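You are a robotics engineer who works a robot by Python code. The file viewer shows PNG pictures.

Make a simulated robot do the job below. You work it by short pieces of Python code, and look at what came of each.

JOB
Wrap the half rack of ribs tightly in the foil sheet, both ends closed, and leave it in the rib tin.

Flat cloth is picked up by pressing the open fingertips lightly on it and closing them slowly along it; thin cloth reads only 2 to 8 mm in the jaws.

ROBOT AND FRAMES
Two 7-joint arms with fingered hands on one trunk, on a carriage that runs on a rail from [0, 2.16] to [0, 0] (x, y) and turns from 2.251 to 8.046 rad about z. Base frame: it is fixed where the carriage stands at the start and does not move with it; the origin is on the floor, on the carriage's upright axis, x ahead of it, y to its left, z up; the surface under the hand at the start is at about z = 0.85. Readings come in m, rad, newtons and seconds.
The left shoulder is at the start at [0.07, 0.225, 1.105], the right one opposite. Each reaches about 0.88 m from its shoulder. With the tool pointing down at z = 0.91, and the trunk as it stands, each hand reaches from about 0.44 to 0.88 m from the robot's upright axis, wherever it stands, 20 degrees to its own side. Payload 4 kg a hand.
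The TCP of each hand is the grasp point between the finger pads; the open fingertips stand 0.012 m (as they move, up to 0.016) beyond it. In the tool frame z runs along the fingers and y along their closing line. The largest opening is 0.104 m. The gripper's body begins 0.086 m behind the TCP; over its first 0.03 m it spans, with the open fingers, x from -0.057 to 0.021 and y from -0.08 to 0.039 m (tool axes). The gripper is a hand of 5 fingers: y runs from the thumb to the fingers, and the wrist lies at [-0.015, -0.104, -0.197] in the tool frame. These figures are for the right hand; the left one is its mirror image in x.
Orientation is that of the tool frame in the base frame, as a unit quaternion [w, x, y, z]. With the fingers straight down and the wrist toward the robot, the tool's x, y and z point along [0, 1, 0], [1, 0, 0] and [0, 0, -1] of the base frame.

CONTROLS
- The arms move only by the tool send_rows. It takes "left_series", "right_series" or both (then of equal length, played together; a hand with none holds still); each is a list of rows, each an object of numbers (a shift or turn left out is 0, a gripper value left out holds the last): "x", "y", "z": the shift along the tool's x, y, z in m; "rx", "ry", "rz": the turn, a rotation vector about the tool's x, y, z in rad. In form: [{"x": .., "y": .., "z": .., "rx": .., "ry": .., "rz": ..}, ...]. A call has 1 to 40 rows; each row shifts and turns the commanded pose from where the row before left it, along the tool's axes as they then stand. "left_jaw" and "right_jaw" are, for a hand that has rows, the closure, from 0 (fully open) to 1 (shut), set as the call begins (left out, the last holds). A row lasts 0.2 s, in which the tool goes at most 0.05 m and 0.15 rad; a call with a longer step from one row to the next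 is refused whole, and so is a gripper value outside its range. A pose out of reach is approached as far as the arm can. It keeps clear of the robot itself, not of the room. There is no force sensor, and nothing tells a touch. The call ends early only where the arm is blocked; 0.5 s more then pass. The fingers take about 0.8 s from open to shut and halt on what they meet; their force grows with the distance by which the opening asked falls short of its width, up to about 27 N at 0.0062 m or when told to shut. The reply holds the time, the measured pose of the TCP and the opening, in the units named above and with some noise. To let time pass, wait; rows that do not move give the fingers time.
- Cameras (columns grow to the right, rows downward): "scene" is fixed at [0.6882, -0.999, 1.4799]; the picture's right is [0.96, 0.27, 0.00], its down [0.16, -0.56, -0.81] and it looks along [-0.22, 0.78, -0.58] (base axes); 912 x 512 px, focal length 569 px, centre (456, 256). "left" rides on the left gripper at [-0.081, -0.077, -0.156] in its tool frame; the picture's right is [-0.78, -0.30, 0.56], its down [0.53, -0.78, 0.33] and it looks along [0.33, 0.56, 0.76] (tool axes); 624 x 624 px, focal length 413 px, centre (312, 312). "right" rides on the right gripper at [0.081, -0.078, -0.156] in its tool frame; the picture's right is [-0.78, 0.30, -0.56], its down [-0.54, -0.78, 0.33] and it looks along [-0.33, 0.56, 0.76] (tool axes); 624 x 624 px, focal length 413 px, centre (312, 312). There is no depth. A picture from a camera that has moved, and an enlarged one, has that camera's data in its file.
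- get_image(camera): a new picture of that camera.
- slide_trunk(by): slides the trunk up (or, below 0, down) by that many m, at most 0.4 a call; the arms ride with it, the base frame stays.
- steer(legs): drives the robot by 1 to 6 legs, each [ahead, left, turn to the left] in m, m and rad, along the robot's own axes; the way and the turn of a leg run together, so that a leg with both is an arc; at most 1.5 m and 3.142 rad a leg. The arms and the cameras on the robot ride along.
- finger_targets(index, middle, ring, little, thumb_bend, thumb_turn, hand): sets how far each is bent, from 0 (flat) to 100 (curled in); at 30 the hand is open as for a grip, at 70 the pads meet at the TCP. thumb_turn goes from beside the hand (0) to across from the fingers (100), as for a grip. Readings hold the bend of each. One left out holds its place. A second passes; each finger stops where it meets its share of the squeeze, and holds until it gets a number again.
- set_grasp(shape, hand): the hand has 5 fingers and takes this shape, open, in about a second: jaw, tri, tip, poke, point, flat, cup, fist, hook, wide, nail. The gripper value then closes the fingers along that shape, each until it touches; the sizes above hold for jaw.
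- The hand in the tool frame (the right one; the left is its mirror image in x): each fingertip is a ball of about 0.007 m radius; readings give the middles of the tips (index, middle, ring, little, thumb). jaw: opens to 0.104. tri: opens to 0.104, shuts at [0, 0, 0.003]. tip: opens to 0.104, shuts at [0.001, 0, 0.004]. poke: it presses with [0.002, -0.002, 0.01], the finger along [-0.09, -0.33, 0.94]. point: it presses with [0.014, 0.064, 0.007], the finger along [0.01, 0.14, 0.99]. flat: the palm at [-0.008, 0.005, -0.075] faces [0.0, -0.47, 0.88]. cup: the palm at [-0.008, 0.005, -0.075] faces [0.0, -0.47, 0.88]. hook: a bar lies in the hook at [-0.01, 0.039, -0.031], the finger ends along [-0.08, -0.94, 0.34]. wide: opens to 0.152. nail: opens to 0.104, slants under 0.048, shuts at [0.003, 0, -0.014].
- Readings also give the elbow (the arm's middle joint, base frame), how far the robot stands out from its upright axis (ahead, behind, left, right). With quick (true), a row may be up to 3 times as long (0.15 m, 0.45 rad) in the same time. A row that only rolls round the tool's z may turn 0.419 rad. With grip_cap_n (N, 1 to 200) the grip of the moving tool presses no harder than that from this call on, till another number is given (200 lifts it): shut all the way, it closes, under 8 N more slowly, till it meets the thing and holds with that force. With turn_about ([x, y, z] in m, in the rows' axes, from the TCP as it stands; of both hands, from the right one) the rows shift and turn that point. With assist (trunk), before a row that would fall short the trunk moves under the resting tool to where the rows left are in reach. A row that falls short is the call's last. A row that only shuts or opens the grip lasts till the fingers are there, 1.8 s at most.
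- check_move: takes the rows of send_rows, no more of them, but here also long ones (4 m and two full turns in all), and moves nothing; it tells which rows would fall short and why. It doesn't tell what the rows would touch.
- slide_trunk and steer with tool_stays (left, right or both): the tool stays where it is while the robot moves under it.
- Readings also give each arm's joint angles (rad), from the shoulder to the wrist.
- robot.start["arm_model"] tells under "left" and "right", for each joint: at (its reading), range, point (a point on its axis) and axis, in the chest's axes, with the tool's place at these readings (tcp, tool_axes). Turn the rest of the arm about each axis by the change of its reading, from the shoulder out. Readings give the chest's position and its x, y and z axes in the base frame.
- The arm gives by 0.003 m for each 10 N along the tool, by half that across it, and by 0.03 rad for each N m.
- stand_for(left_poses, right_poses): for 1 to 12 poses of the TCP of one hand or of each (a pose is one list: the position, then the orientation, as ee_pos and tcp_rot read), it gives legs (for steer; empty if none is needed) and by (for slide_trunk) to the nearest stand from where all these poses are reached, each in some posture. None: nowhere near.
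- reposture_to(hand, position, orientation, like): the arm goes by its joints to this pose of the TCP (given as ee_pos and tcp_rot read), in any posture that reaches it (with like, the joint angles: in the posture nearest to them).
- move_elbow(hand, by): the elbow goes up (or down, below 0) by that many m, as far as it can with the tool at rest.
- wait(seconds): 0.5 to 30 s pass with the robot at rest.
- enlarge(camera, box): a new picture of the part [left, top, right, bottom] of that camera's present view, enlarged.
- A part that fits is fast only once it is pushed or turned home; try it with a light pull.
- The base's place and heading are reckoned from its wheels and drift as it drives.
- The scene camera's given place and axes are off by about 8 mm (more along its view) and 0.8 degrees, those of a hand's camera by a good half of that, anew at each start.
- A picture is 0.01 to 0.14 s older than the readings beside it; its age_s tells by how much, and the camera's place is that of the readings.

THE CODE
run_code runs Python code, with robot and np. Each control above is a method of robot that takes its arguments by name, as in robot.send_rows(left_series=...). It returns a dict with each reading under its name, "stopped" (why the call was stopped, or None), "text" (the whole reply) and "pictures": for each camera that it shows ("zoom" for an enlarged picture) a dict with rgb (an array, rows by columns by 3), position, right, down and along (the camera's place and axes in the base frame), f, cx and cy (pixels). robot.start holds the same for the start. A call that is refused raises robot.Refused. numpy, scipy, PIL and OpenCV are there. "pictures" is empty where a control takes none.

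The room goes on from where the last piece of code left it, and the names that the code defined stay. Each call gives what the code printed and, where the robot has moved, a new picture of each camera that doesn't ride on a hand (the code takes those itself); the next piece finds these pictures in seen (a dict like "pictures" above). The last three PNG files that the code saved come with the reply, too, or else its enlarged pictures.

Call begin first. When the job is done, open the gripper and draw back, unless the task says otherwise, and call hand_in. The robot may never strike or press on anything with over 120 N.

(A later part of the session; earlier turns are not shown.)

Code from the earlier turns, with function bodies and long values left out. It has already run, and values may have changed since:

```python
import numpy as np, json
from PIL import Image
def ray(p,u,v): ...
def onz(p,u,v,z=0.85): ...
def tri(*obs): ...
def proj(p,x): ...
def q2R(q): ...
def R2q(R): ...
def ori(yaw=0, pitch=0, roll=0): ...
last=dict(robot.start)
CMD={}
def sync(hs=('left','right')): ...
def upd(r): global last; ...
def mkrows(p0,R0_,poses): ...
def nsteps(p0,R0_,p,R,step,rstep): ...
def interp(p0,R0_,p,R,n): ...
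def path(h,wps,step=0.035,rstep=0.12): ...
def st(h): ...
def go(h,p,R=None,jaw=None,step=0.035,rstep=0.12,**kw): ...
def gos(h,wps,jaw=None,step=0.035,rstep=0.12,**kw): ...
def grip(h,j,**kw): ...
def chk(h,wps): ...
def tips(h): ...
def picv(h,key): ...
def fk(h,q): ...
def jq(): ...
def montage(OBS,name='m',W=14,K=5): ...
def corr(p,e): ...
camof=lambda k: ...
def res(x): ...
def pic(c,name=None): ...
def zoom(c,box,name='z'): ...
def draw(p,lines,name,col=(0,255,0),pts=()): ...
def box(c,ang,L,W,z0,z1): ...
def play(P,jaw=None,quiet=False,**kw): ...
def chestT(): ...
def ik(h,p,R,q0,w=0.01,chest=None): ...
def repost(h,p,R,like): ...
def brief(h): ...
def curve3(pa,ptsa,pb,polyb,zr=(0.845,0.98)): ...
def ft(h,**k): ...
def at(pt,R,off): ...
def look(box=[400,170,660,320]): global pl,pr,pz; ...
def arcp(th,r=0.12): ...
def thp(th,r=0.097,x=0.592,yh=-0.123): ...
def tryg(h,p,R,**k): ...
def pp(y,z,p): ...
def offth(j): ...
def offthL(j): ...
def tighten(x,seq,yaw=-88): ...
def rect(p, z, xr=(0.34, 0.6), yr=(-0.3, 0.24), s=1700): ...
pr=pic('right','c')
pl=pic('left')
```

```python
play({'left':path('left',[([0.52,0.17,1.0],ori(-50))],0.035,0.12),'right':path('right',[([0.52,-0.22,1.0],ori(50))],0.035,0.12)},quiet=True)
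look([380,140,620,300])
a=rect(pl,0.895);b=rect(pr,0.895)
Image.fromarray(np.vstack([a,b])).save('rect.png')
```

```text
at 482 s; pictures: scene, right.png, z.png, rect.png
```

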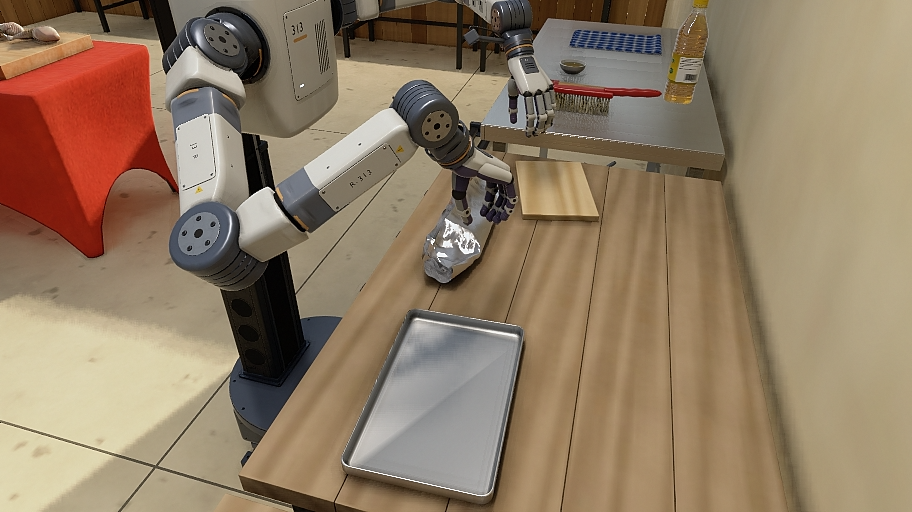

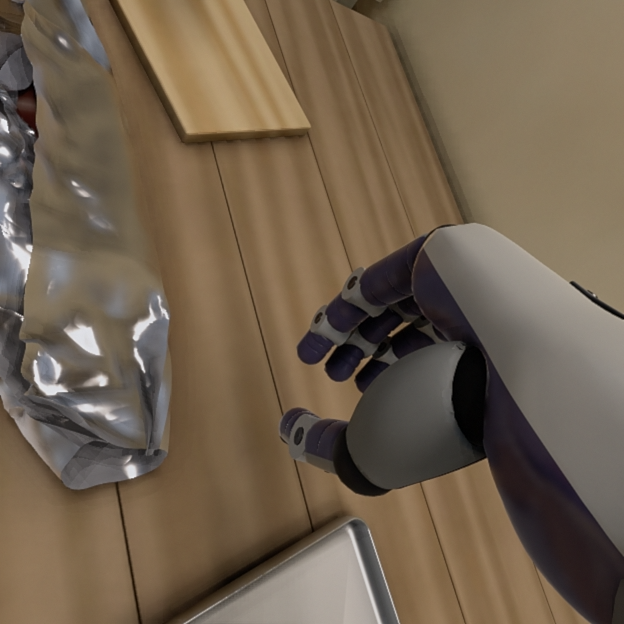

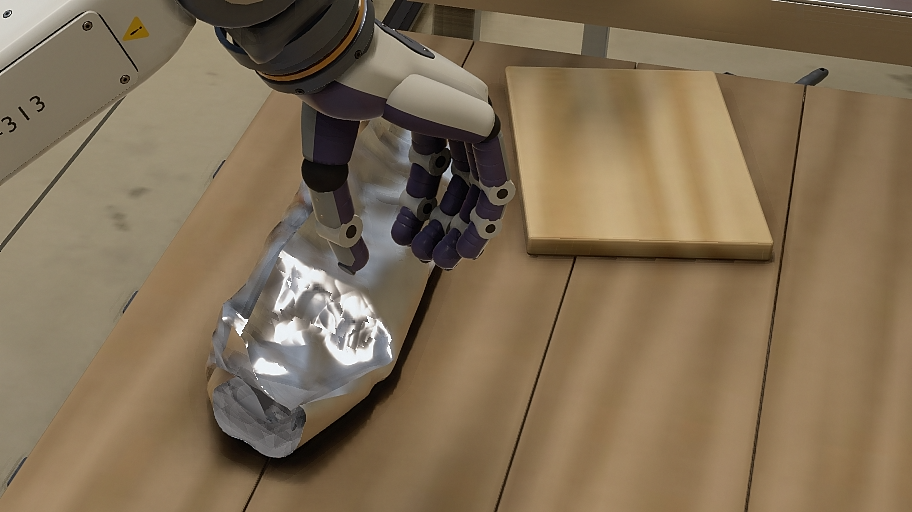

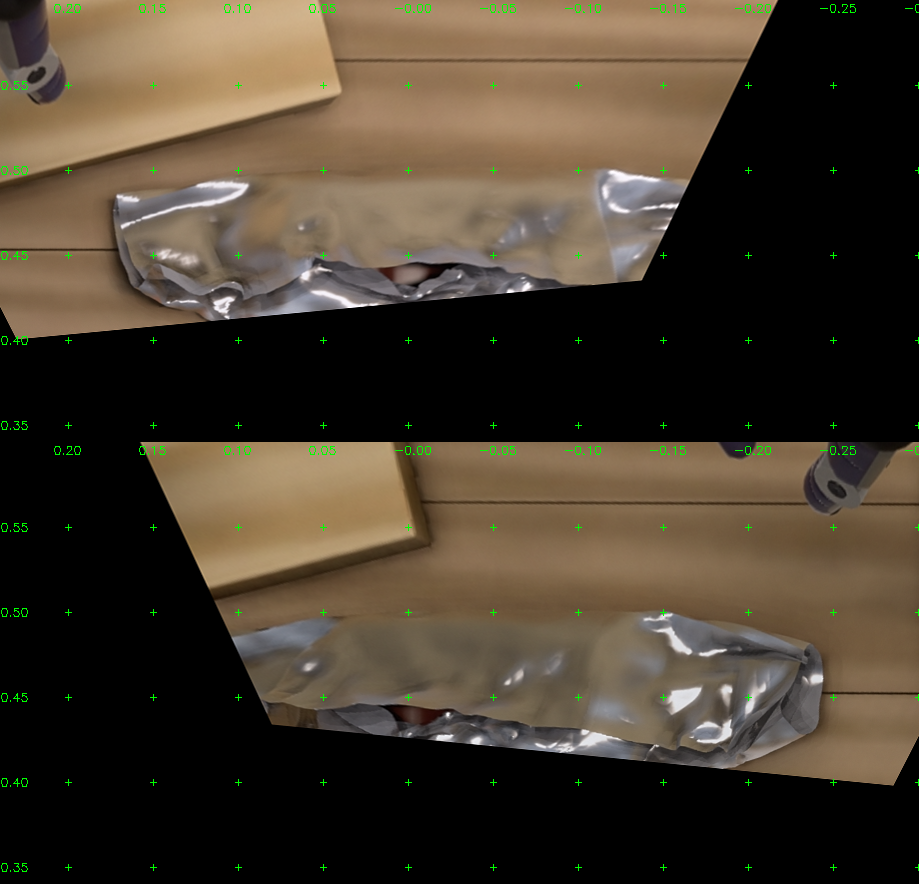

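```python
play({'left':path('left',[([0.455,0.12,0.975],ori(-40))],0.035,0.12),'right':path('right',[([0.455,-0.15,0.975],ori(40))],0.035,0.12)},quiet=True)
pl=pic('left');pr=pic('right')
a=rect(pl,0.895,xr=(0.37,0.53),yr=(-0.22,0.20),s=2400);b=rect(pr,0.895,xr=(0.37,0.53),yr=(-0.22,0.20),s=2400)
Image.fromarray(np.vstack([a,b])).save('rect.png')
```

```text
at 484 s; pictures: scene, left.png, right.png, rect.png
```

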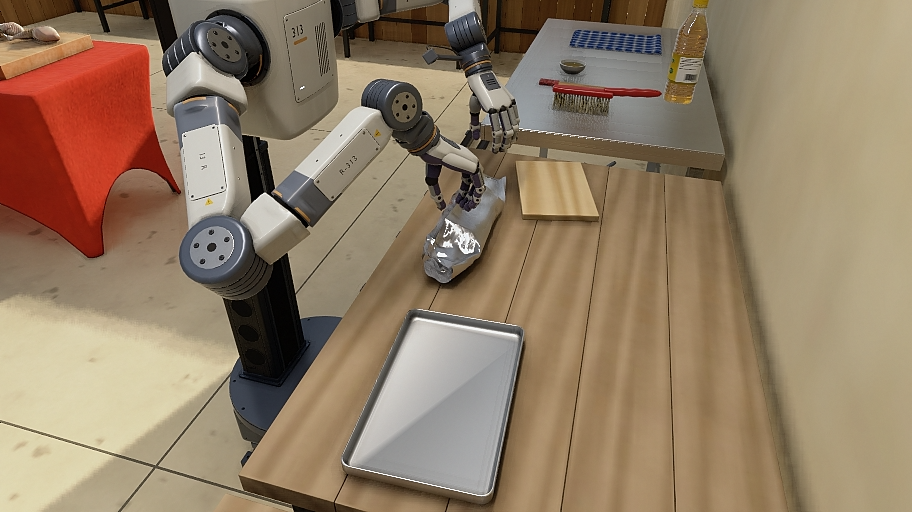

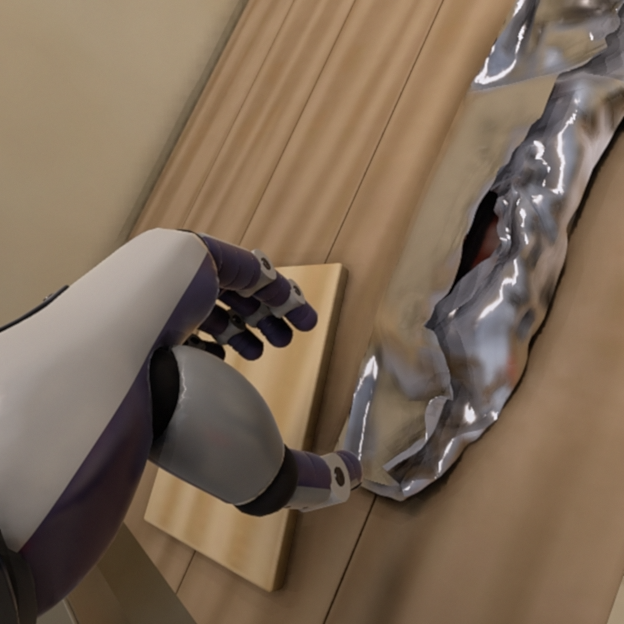

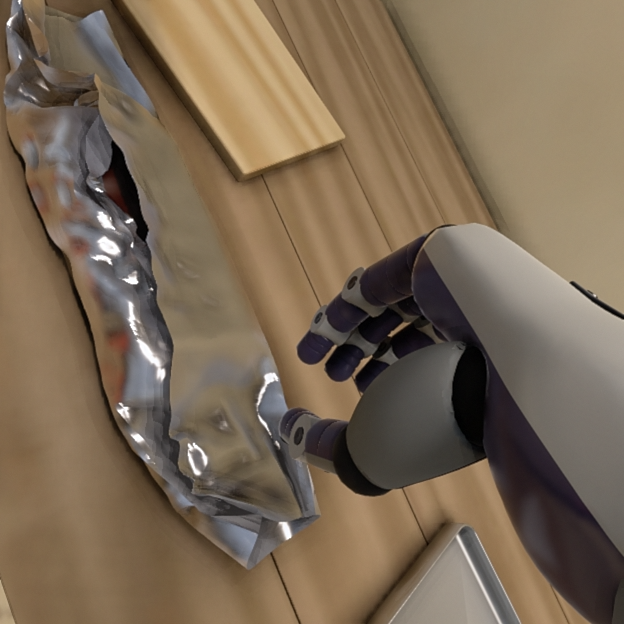

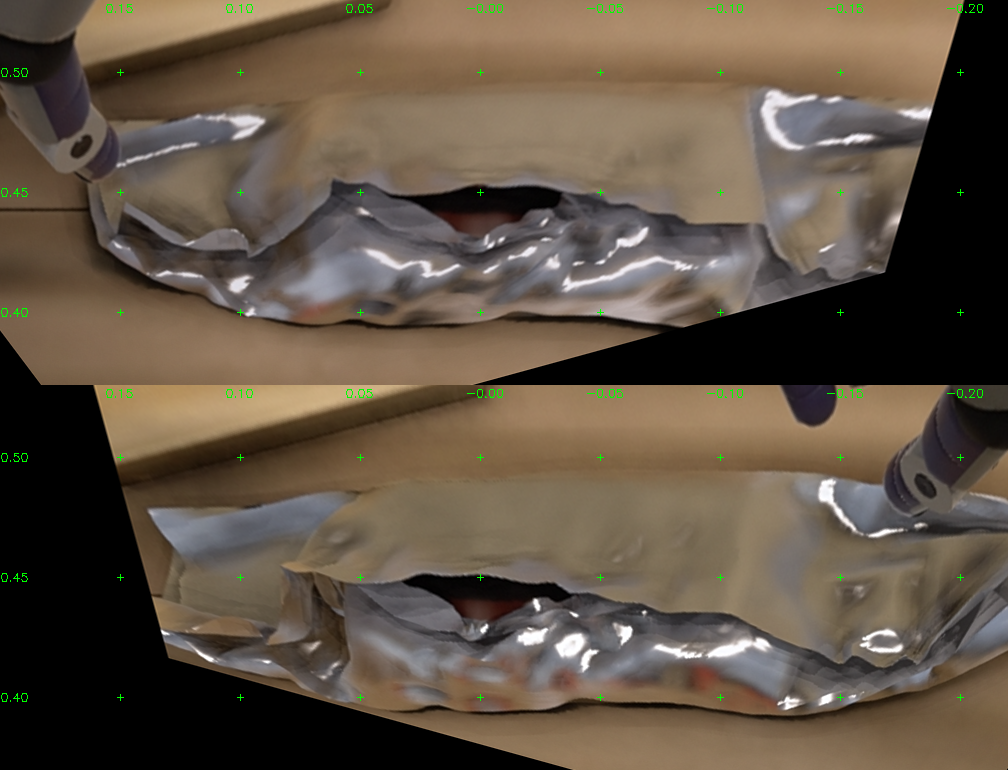

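```python
print(tri((pl,426,326),(pr,96,74)))
print(tri((pl,490,191),(pr,146,241)))
print(tri((pl,497,250),(pr,103,178)))
zl=zoom('left',[400,100,620,400],'zl');zr=zoom('right',[0,40,240,340],'zr')
```

```text
(array([0.446 , 0.0646, 0.9136]), [0.0004, 0.0004])
(array([ 0.4482, -0.0354,  0.8911]), [0.0029, 0.0029])
(array([0.432 , 0.0053, 0.8963]), [0.001, 0.001])
at 484 s; pictures: zl.png, zr.png
```

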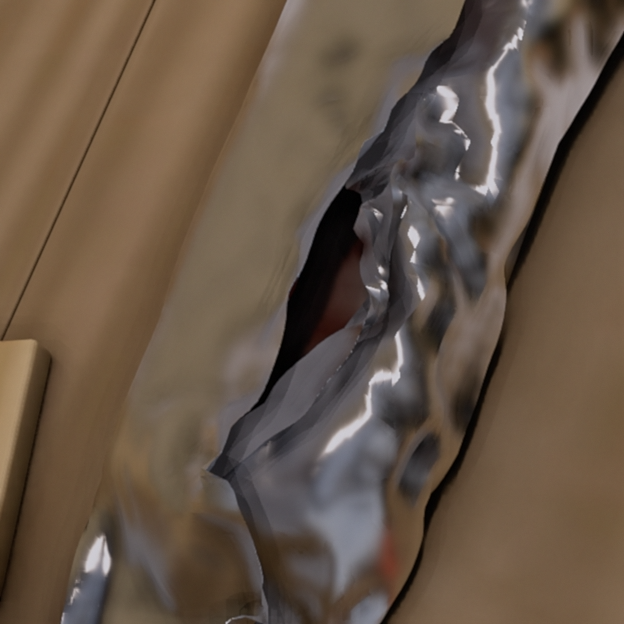

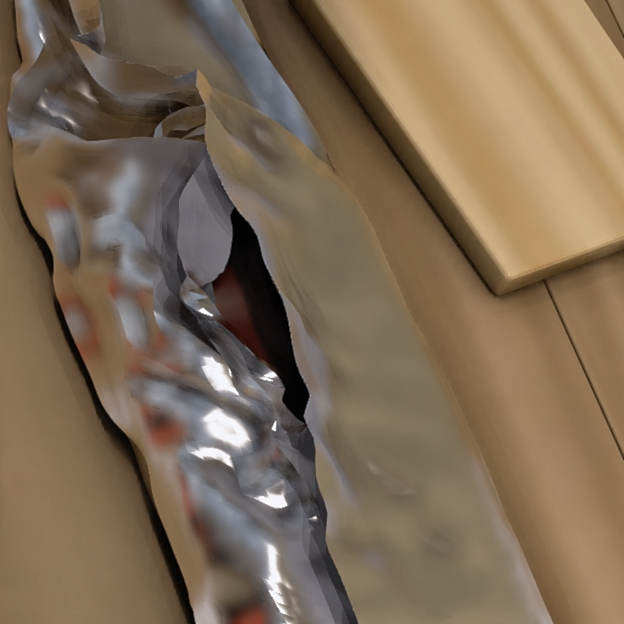

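```python
import os,glob
print(sorted(glob.glob('*.png'),key=os.path.getmtime))
curve3(pl,[(440,298),(458,270),(465,240),(478,210),(490,190),(510,158),(530,128),(555,78)],pr,[(96,74),(100,105),(112,140),(128,168),(140,205),(147,230),(152,270),(158,300),(172,345),(170,400),(170,435)])
```

```text
['L1.png', 'R1.png', 'L2.png', 'm.png', 'card.png', 'a.png', 'b.png', 'c.png', 'z0.png', 'z.png', 'left.png', 'right.png', 'rect.png', 'zl.png', 'zr.png']
(440, 298) [0.4409 0.0488 0.9205] 0.1
(458, 270) [0.4618 0.0115 0.8675] 0.0
(465, 240) [0.4291 0.0239 0.9445] 0.1
(478, 210) [0.4238 0.0128 0.955 ] 0.1
(490, 190) [ 0.4297 -0.008   0.9385] 0.0
(510, 158) [ 0.4372 -0.0441  0.914 ] 0.0
(530, 128) [ 0.4317 -0.0616  0.917 ] 0.1
(555, 78) [ 0.4228 -0.0798  0.9325] 0.0
at 484 s; pictures: none, as the robot has not moved
```

```python
go('left',[0.47,0.24,1.0],ori(-70),quiet=True)
Rt=ori(0,-35)
w=at([0.420,0.003,0.925],Rt,offth(0.2))
go('right',[0.455,-0.10,0.99],ori(10,-20),jaw=0.2,quiet=True)
r=chk('right',[w])
if 'every row' in r['text']:
    gos('right',[(w[0]+[0,0,0.02],Rt),w],quiet=True);brief('right');print(tips('right'))
look([380,140,620,300])
```

```text
every row is in reach
right fingertips at the last pose, as now bent (base frame): [[0.5, 0.005, 0.98], [0.5, -0.012, 0.98], [0.498, -0.029, 0.984], [0.49, -0.043, 0.995], [0.42, -0.001, 0.926]]
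cmd [0.4591 0.003  0.956 ] err [-0.0004 -0.0052 -0.0002] rot [-0.1 -0.   0.1] w 0.0835 tipz [0.9797 0.9797 0.9838 0.9946 0.9246] [38.0, 38.0, 38.0, 40.0, 38.0, 98.0]
[[ 0.4999  0.0039  0.9797]
 [ 0.5011 -0.0136  0.9797]
 [ 0.4993 -0.03    0.9838]
 [ 0.4894 -0.0441  0.9946]
 [ 0.4199 -0.0024  0.9246]]
at 488 s; pictures: scene, left.png, right.png, z.png
```

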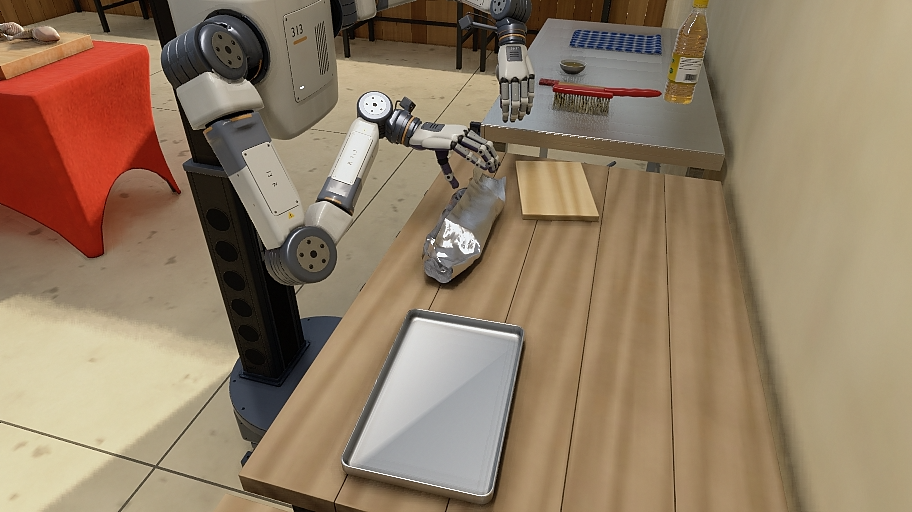

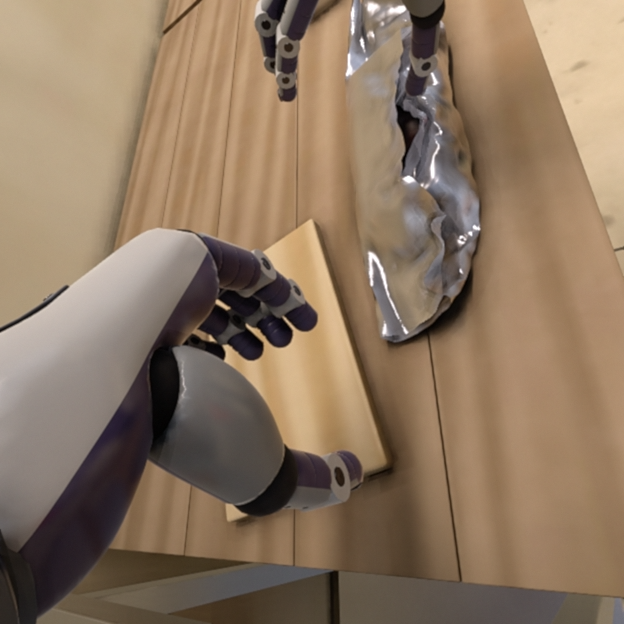

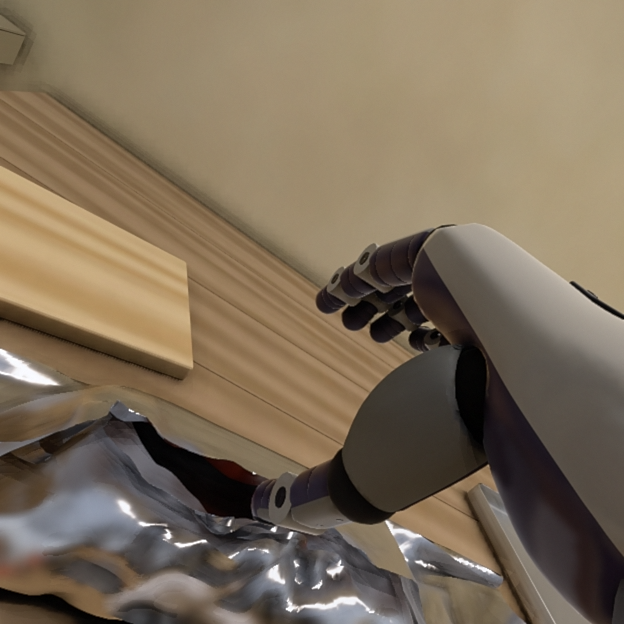

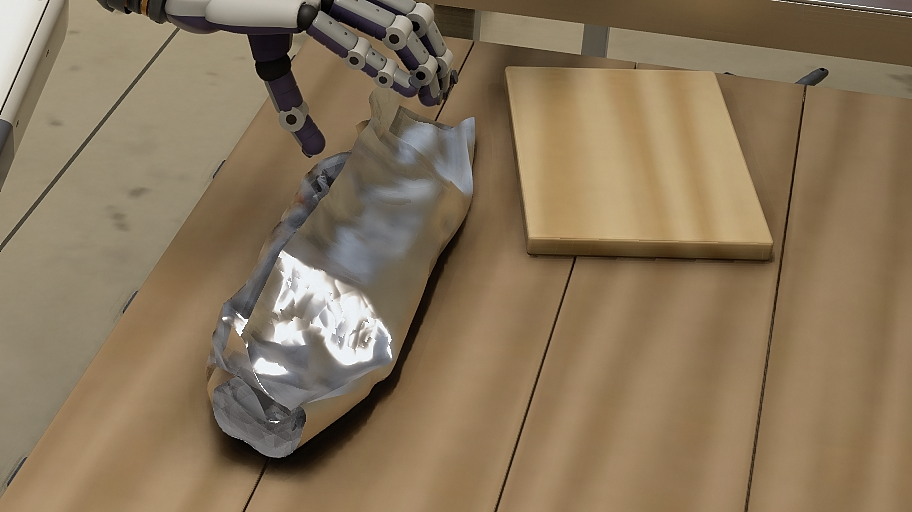

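```python
print(last['right_elbow'])
def th(pt,R,j,h='right',step=0.008,**k):
    go(h,*at(pt,R,offth(j)),step=step,quiet=True,**k);print(tips(h)[4],last[h+'_bend'][4:],(np.array(last[h+'_ee_pos'])-CMD[h][0]).round(4))
th([0.418,0.006,0.903],Rt,0.2)
th([0.420,0.006,0.897],Rt,0.2)
th([0.422,0.006,0.893],Rt,0.2)
pr=pic('right','r0')
th([0.434,0.006,0.893],Rt,0.2,step=0.005)
th([0.446,0.006,0.894],Rt,0.2,step=0.005)
pr=pic('right');zl=zoom('left',[300,0,520,220],'zl')
```

```text
[0.229, -0.2997, 0.9075]
[0.4174 0.0003 0.9041] [38.0, 98.0] [-0.0008 -0.0053  0.0012]
[0.4195 0.0018 0.8969] [38.0, 98.0] [-0.0007 -0.0038 -0.    ]
[0.4202 0.0017 0.8937] [38.0, 98.0] [-0.002  -0.0039  0.0007]
[0.4324 0.0034 0.8942] [38.0, 98.0] [-0.0013 -0.0032  0.0007]
[0.4431 0.0022 0.8957] [39.0, 98.0] [-0.0025 -0.0044  0.0012]
at 493 s; pictures: scene, r0.png, right.png, zl.png
```

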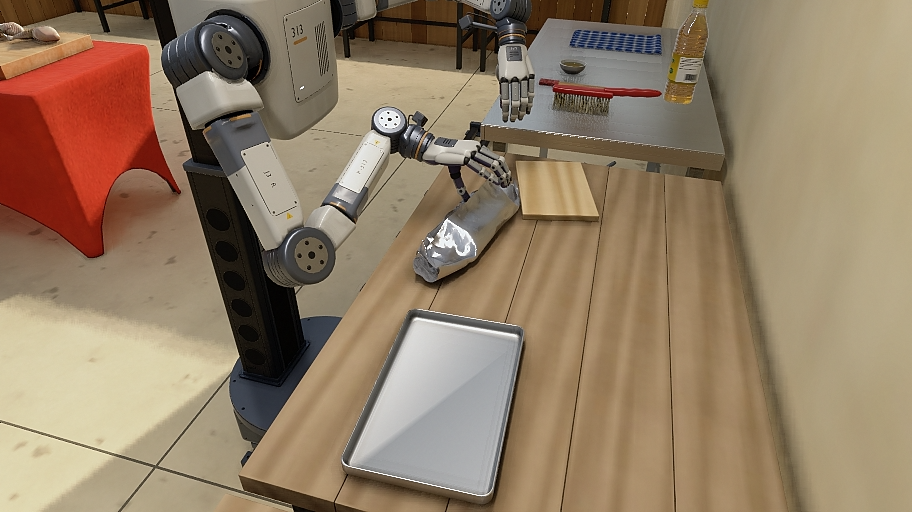

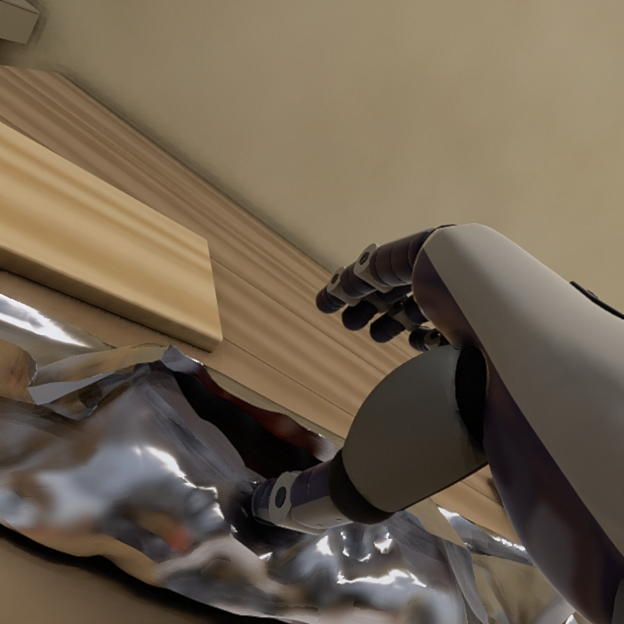

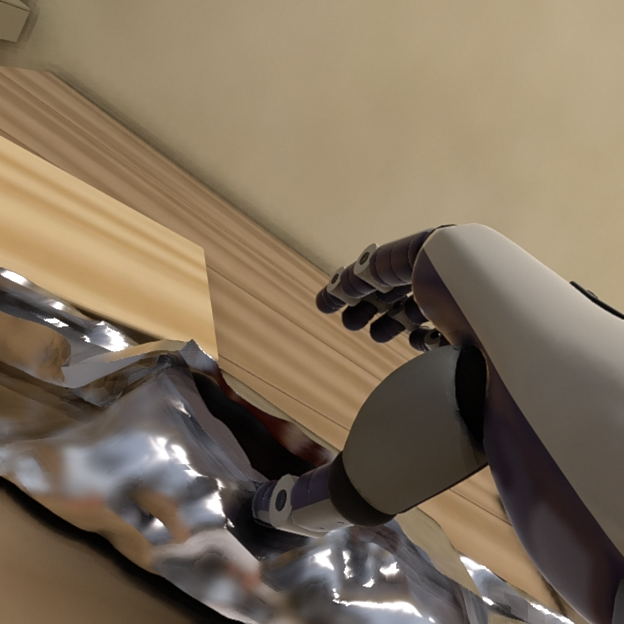

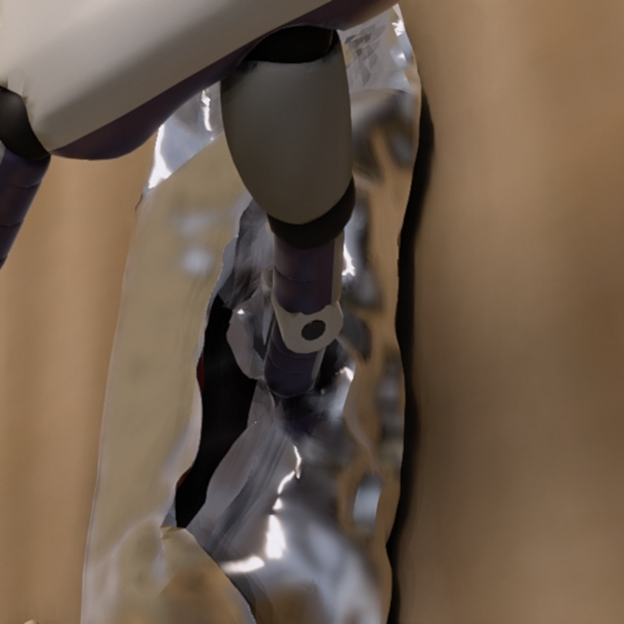

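```python
th([0.440,0.006,0.905],Rt,0.2)
th([0.430,0.006,0.935],Rt,0.2,step=0.012)
go('right',[0.46,-0.17,0.985],ori(40,0),quiet=True)
go('left',[0.47,0.14,0.985],ori(-40),quiet=True)
pl=pic('left');pr=pic('right')
a=rect(pl,0.885,xr=(0.37,0.58),yr=(-0.27,0.22),s=2000);b=rect(pr,0.885,xr=(0.37,0.58),yr=(-0.27,0.22),s=2000)
Image.fromarray(np.vstack([a,b])).save('rect.png')
```

```text
[0.4387 0.0035 0.9058] [37.0, 99.0] [-0.0011 -0.0032  0.0005]
[0.4289 0.0027 0.9361] [37.0, 99.0] [-0.0009 -0.004   0.0008]
at 500 s; pictures: scene, left.png, right.png, rect.png
```

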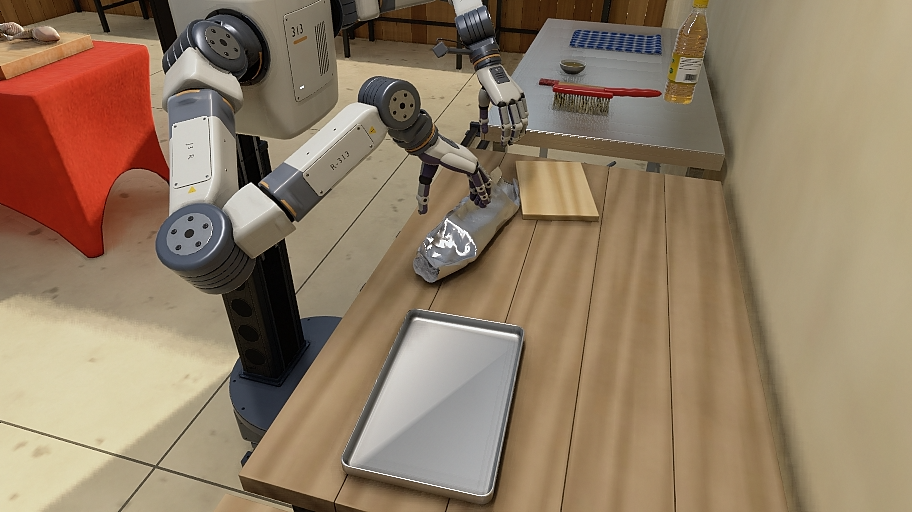

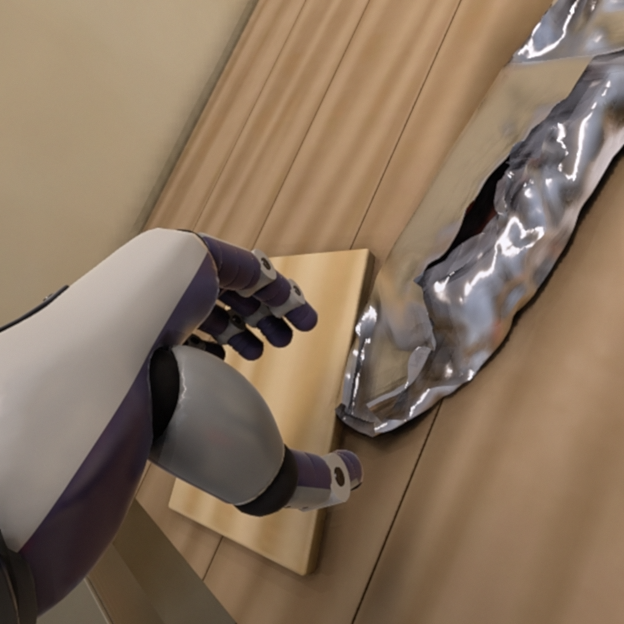

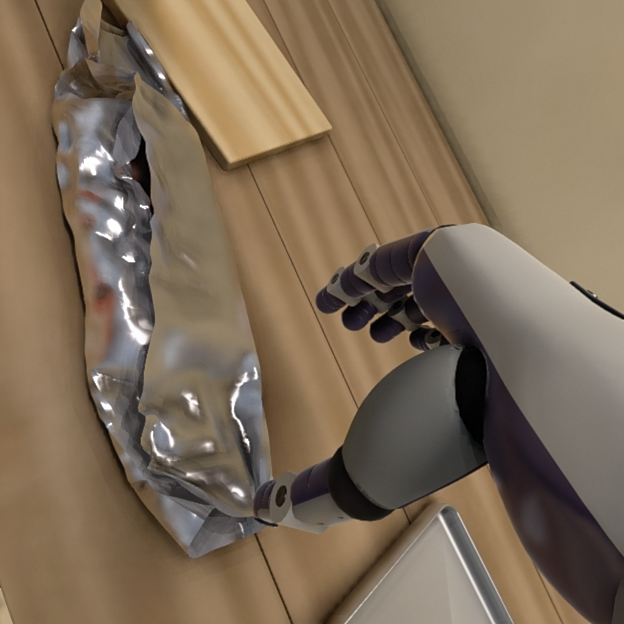

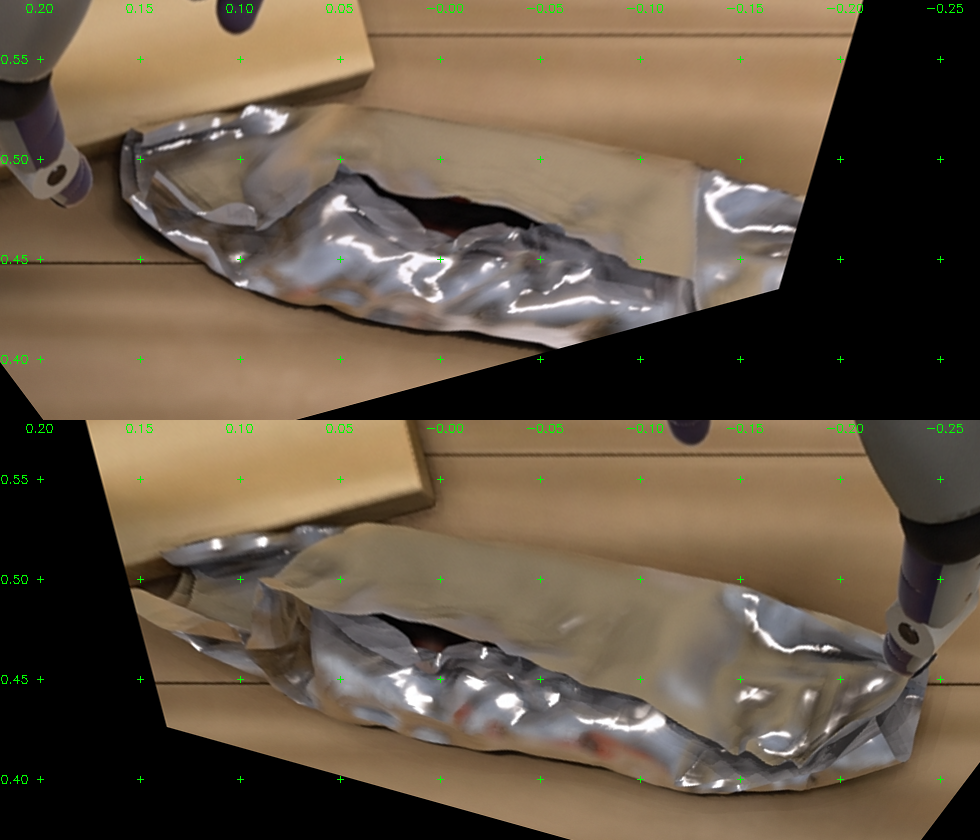

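```python
PC=np.array([0.472,-0.027]);PY=-11
def loc(u,v,z):
    a=np.radians(PY);U=np.array([np.cos(a),np.sin(a)]);V=np.array([-np.sin(a),np.cos(a)])
    q=PC+u*U+v*V;return np.array([q[0],q[1],z])
def toloc(P):
    a=np.radians(PY);U=np.array([np.cos(a),np.sin(a)]);V=np.array([-np.sin(a),np.cos(a)])
    P=np.atleast_2d(P);d=P[:,:2]-PC;return np.c_[d@U,d@V,P[:,2]].round(4)
def two(h,v,T,F,step=0.008,show=True,**k):
    du=F[0]-T[0];dz=F[1]-T[1];s=np.hypot(du,dz);j=float(np.clip(1-(s-0.014)/0.107,0,1));p=-np.degrees(np.arctan2(dz,du))
    P=loc(T[0],v,T[1])+(np.array([0,0.004,0]) if h=='right' else 0)
    go(h,*at(P,ori(PY,p),offth(j)),jaw=j,step=step,rstep=0.09,quiet=True,**k)
    if show:print('j%.2f p%.0f'%(j,p),toloc(tips(h))[[0,1,2,4]].tolist(),last[h+'_bend'])
go('left',[0.47,0.27,1.0],ori(-70),quiet=True)
two('right',0.065,(-0.064,0.925),(0.033,0.947),step=0.03,grip_cap_n=12)
two('right',0.065,(-0.064,0.885),(0.033,0.907))
look([380,140,620,300])
```

```text
j0.20 p-13 [[0.03, 0.0707, 0.946], [0.031, 0.0532, 0.9455], [0.0307, 0.0368, 0.9498], [-0.0652, 0.066, 0.9257]] [38.0, 38.0, 38.0, 39.0, 37.0, 98.0]
j0.20 p-13 [[0.0311, 0.0702, 0.9039], [0.0322, 0.0527, 0.9034], [0.0319, 0.0362, 0.9077], [-0.0641, 0.0652, 0.8836]] [38.0, 38.0, 38.0, 39.0, 37.0, 98.0]
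at 505 s; pictures: scene, left.png, right.png, z.png
```

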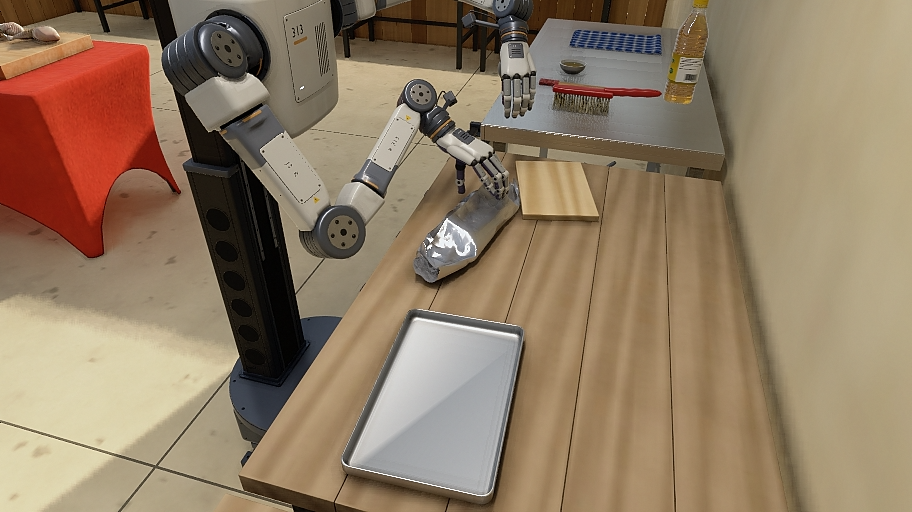

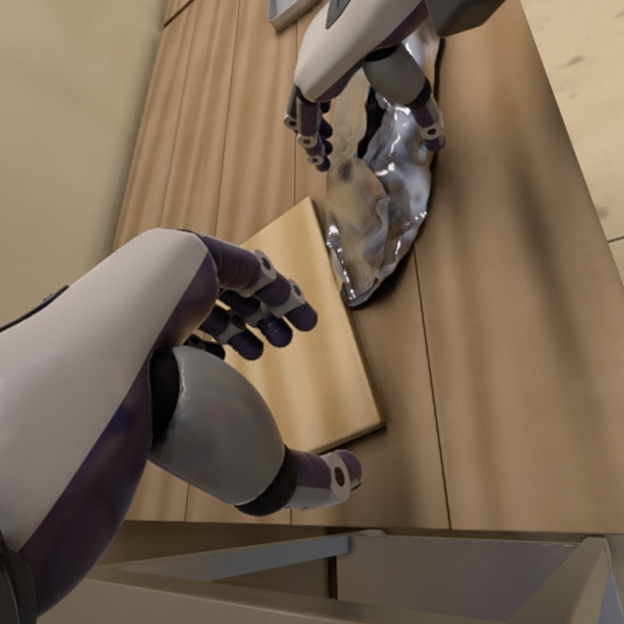

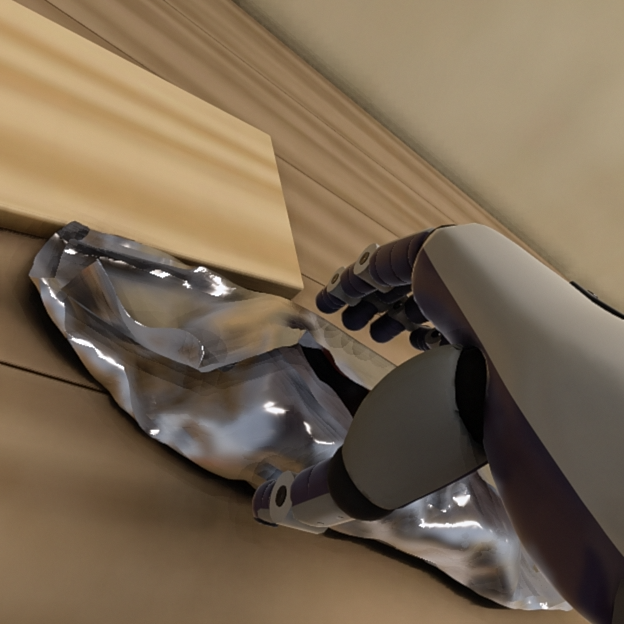

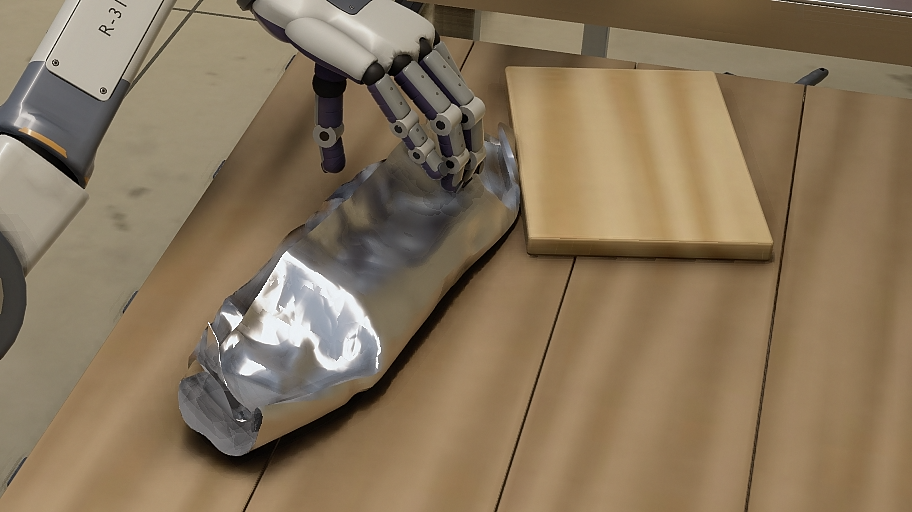

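```python
two('right',0.065,(-0.060,0.872),(0.033,0.896))
two('right',0.065,(-0.052,0.872),(0.024,0.895))
pr=pic('right','r0')
two('right',0.065,(-0.050,0.872),(0.012,0.895))
two('right',0.065,(-0.050,0.872),(0.000,0.895))
pr=pic('right');zl=zoom('left',[250,20,520,320],'zl')
```

```text
j0.23 p-14 [[0.0305, 0.0717, 0.8955], [0.0321, 0.054, 0.8952], [0.0298, 0.0392, 0.899], [-0.0596, 0.0659, 0.8731]] [40.0, 40.0, 40.0, 40.0, 41.0, 99.0]
j0.39 p-17 [[0.0225, 0.0709, 0.894], [0.0243, 0.0542, 0.8952], [0.0195, 0.0379, 0.8971], [-0.0518, 0.0652, 0.8731]] [46.0, 44.0, 47.0, 48.0, 46.0, 99.0]
j0.51 p-20 [[0.0098, 0.0707, 0.8952], [0.0109, 0.0551, 0.8952], [0.0083, 0.0381, 0.8986], [-0.0519, 0.0648, 0.8728]] [50.0, 49.0, 51.0, 50.0, 51.0, 100.0]
j0.62 p-25 [[-0.0047, 0.0719, 0.893], [-0.0029, 0.0542, 0.8926], [-0.0099, 0.0378, 0.8951], [-0.046, 0.0664, 0.8762]] [58.0, 56.0, 61.0, 61.0, 58.0, 100.0]
at 510 s; pictures: scene, r0.png, right.png, zl.png
```

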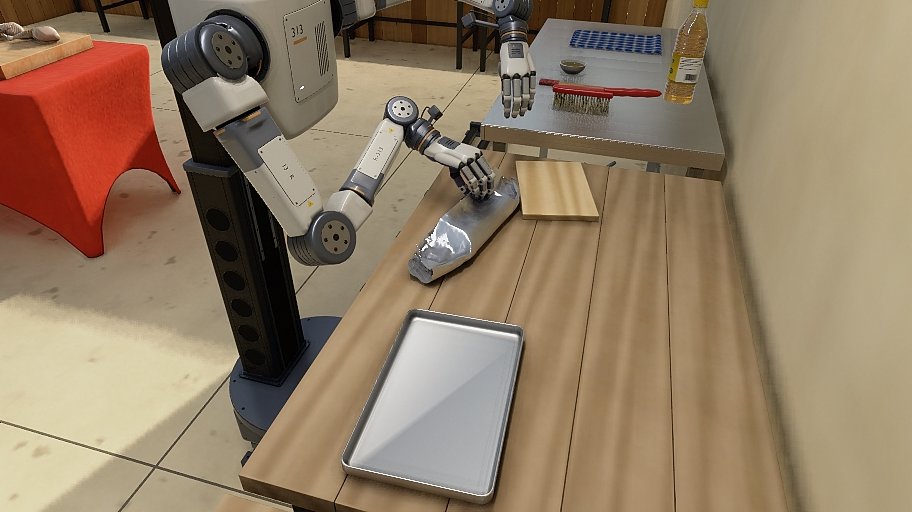

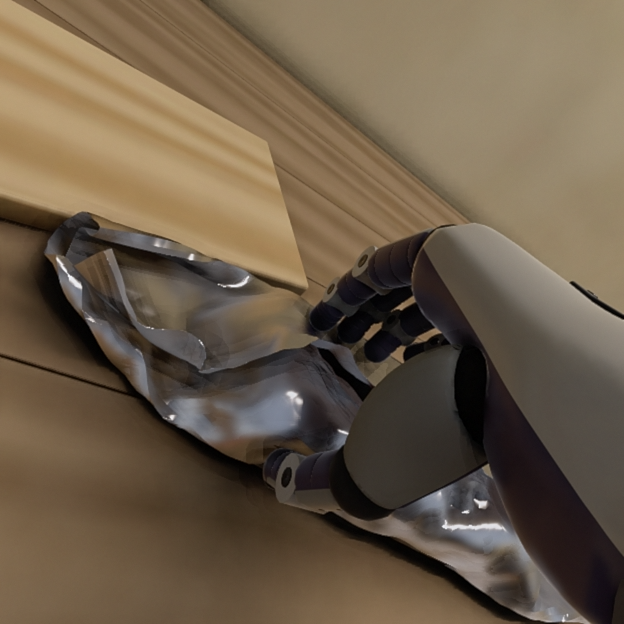

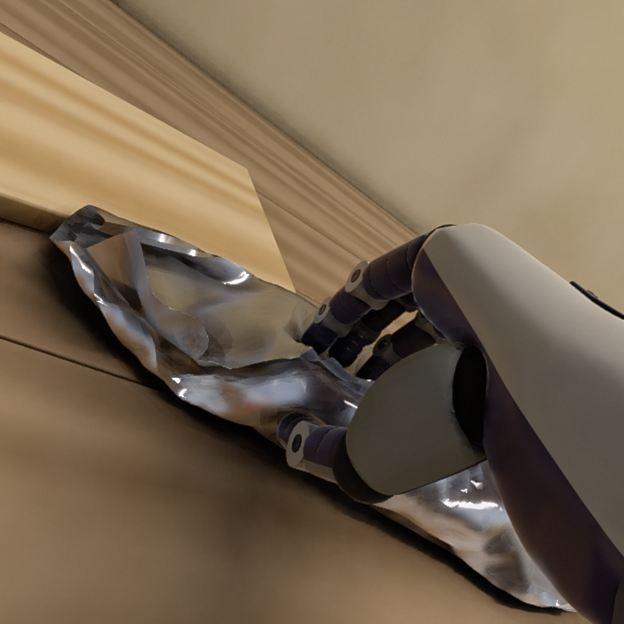

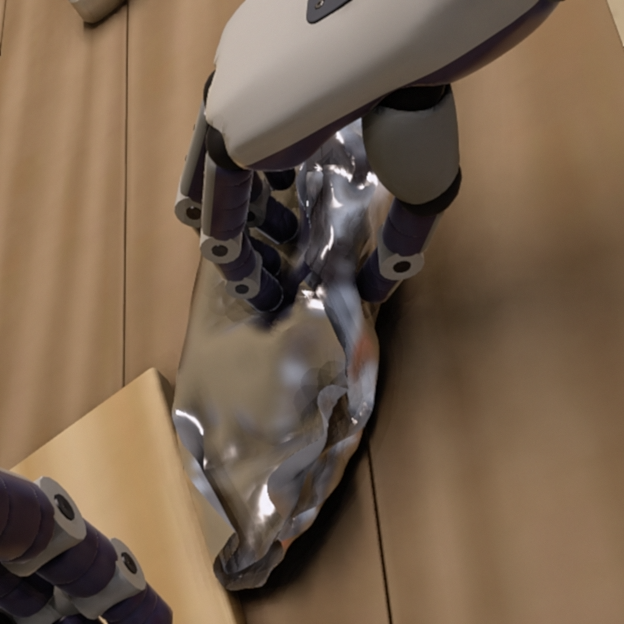

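```python
two('right',0.065,(-0.062,0.874),(-0.003,0.897))
two('right',0.065,(-0.064,0.905),(-0.003,0.93),step=0.01)
zl=zoom('left',[250,20,520,320],'zl')
def survey(z=0.885,xr=(0.35,0.58),yr=(-0.27,0.22),L=[0.47,0.14,0.985],Rr=[0.46,-0.17,0.985],yl=-40,yrr=40):
    global pl,pr
    P={'left':path('left',[(L,ori(yl))],0.04,0.14),'right':path('right',[(Rr,ori(yrr))],0.04,0.14)}
    play(P,quiet=True)
    pl=pic('left');pr=pic('right')
    a=rect(pl,z,xr=xr,yr=yr,s=2000);b=rect(pr,z,xr=xr,yr=yr,s=2000)
    Image.fromarray(np.vstack([a,b])).save('rect.png')
go('right',CMD['right'][0]+[0,0,0.04],quiet=True)
go('right',[0.46,-0.17,0.985],ori(40),quiet=True)
survey()
```

```text
j0.54 p-21 [[-0.0034, 0.0715, 0.8959], [-0.004, 0.0541, 0.8962], [-0.0052, 0.0387, 0.8991], [-0.0619, 0.0656, 0.8738]] [51.0, 51.0, 52.0, 52.0, 53.0, 100.0]
j0.51 p-22 [[-0.004, 0.0697, 0.9282], [-0.0036, 0.0527, 0.9277], [-0.006, 0.0361, 0.9314], [-0.0641, 0.064, 0.9038]] [51.0, 50.0, 51.0, 50.0, 51.0, 100.0]
at 517 s; pictures: scene, left.png, right.png, rect.png
```

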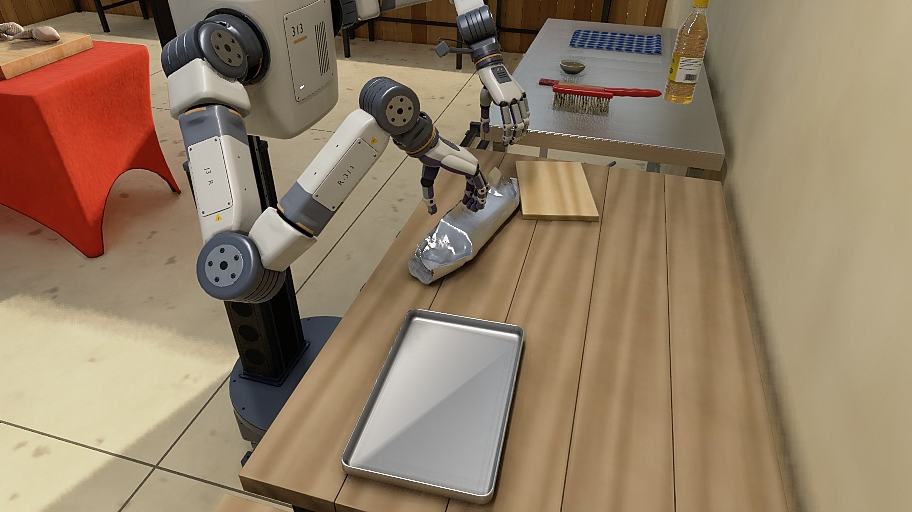

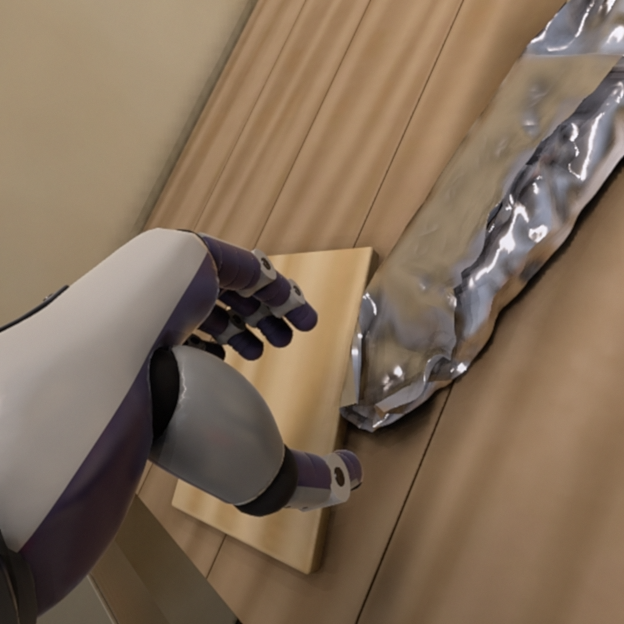

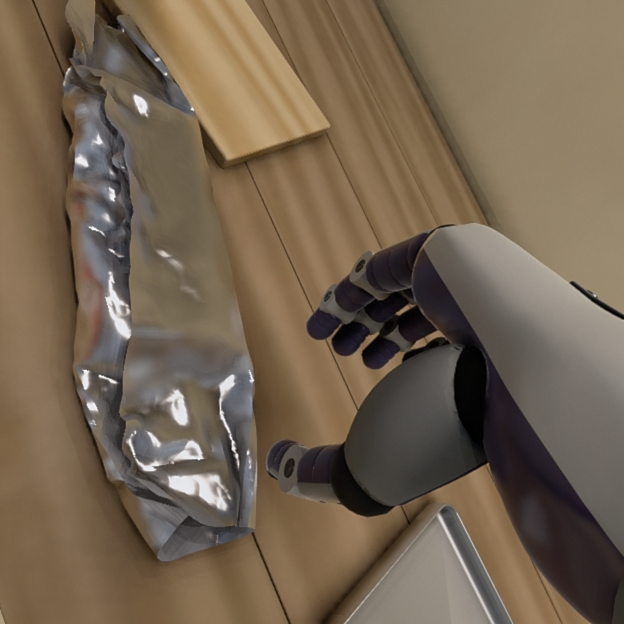

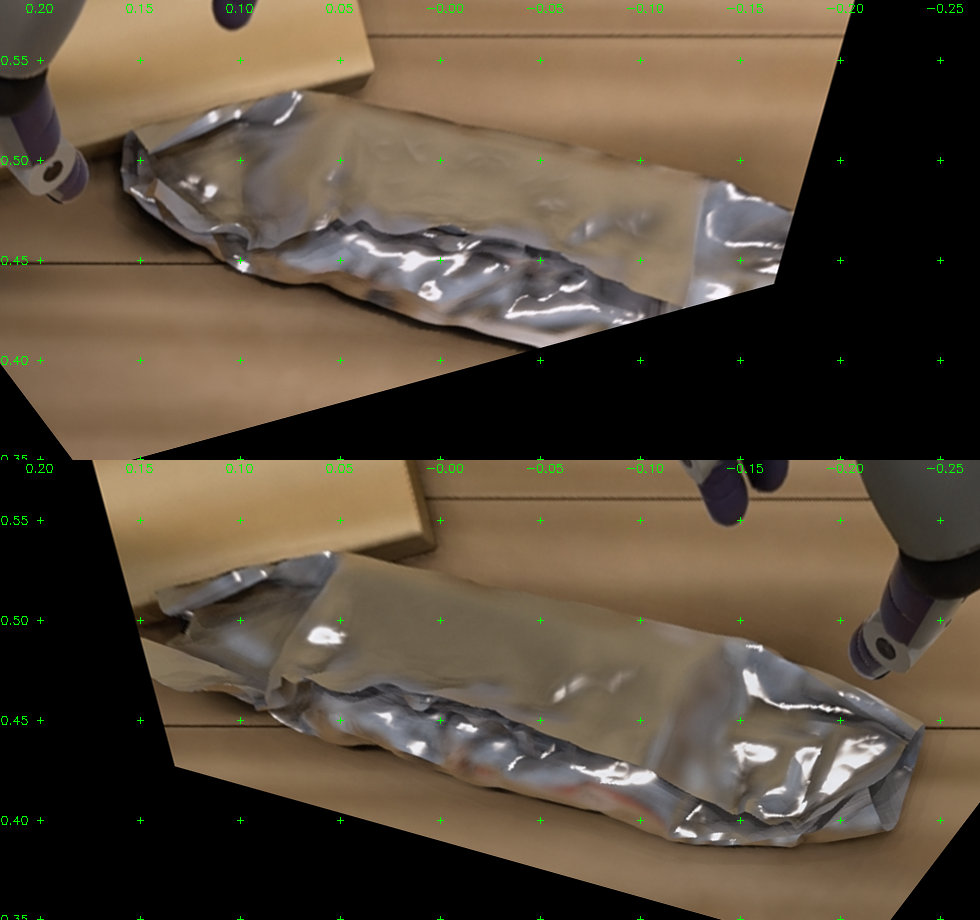

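```python
PC=np.array([0.467,-0.027]);PY=-14
go('left',[0.47,0.22,1.0],ori(-70),quiet=True)
def drawover(v,uend=-0.006):
    two('right',v,(-0.064,0.925),(0.035,0.947),step=0.03,grip_cap_n=12,show=False)
    two('right',v,(-0.062,0.872),(0.034,0.896),step=0.01)
    two('right',v,(-0.052,0.872),(0.024,0.895))
    two('right',v,(-0.050,0.872),(0.012,0.895))
    two('right',v,(-0.050,0.872),(uend+0.004,0.895))
    zl=zoom('left',[250,0,550,300],'zl')
    two('right',v,(-0.062,0.874),(uend+0.002,0.897),show=False)
    two('right',v,(-0.064,0.905),(uend+0.002,0.93),step=0.01,show=False)
drawover(0.008)
pl=pic('left');pr=pic('right')
```

```text
j0.21 p-14 [[0.0319, 0.0152, 0.894], [0.0315, -0.001, 0.8945], [0.0318, -0.0177, 0.8984], [-0.0627, 0.0098, 0.8723]] [38.0, 38.0, 38.0, 41.0, 39.0, 98.0]
j0.39 p-17 [[0.0244, 0.0147, 0.8936], [0.0239, -0.0034, 0.8945], [0.0211, -0.0185, 0.8969], [-0.055, 0.0085, 0.8705]] [44.0, 44.0, 45.0, 46.0, 45.0, 99.0]
j0.51 p-20 [[0.0064, 0.0144, 0.8934], [0.0068, -0.002, 0.8952], [0.0049, -0.0177, 0.8965], [-0.0413, 0.0097, 0.8785]] [54.0, 53.0, 54.0, 54.0, 57.0, 100.0]
j0.63 p-26 [[-0.0034, 0.0148, 0.8934], [-0.0046, -0.0019, 0.8946], [-0.0048, -0.0188, 0.8979], [-0.0518, 0.0093, 0.8718]] [56.0, 55.0, 55.0, 55.0, 56.0, 100.0]
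at 528 s; pictures: scene, zl.png, left.png, right.png
```

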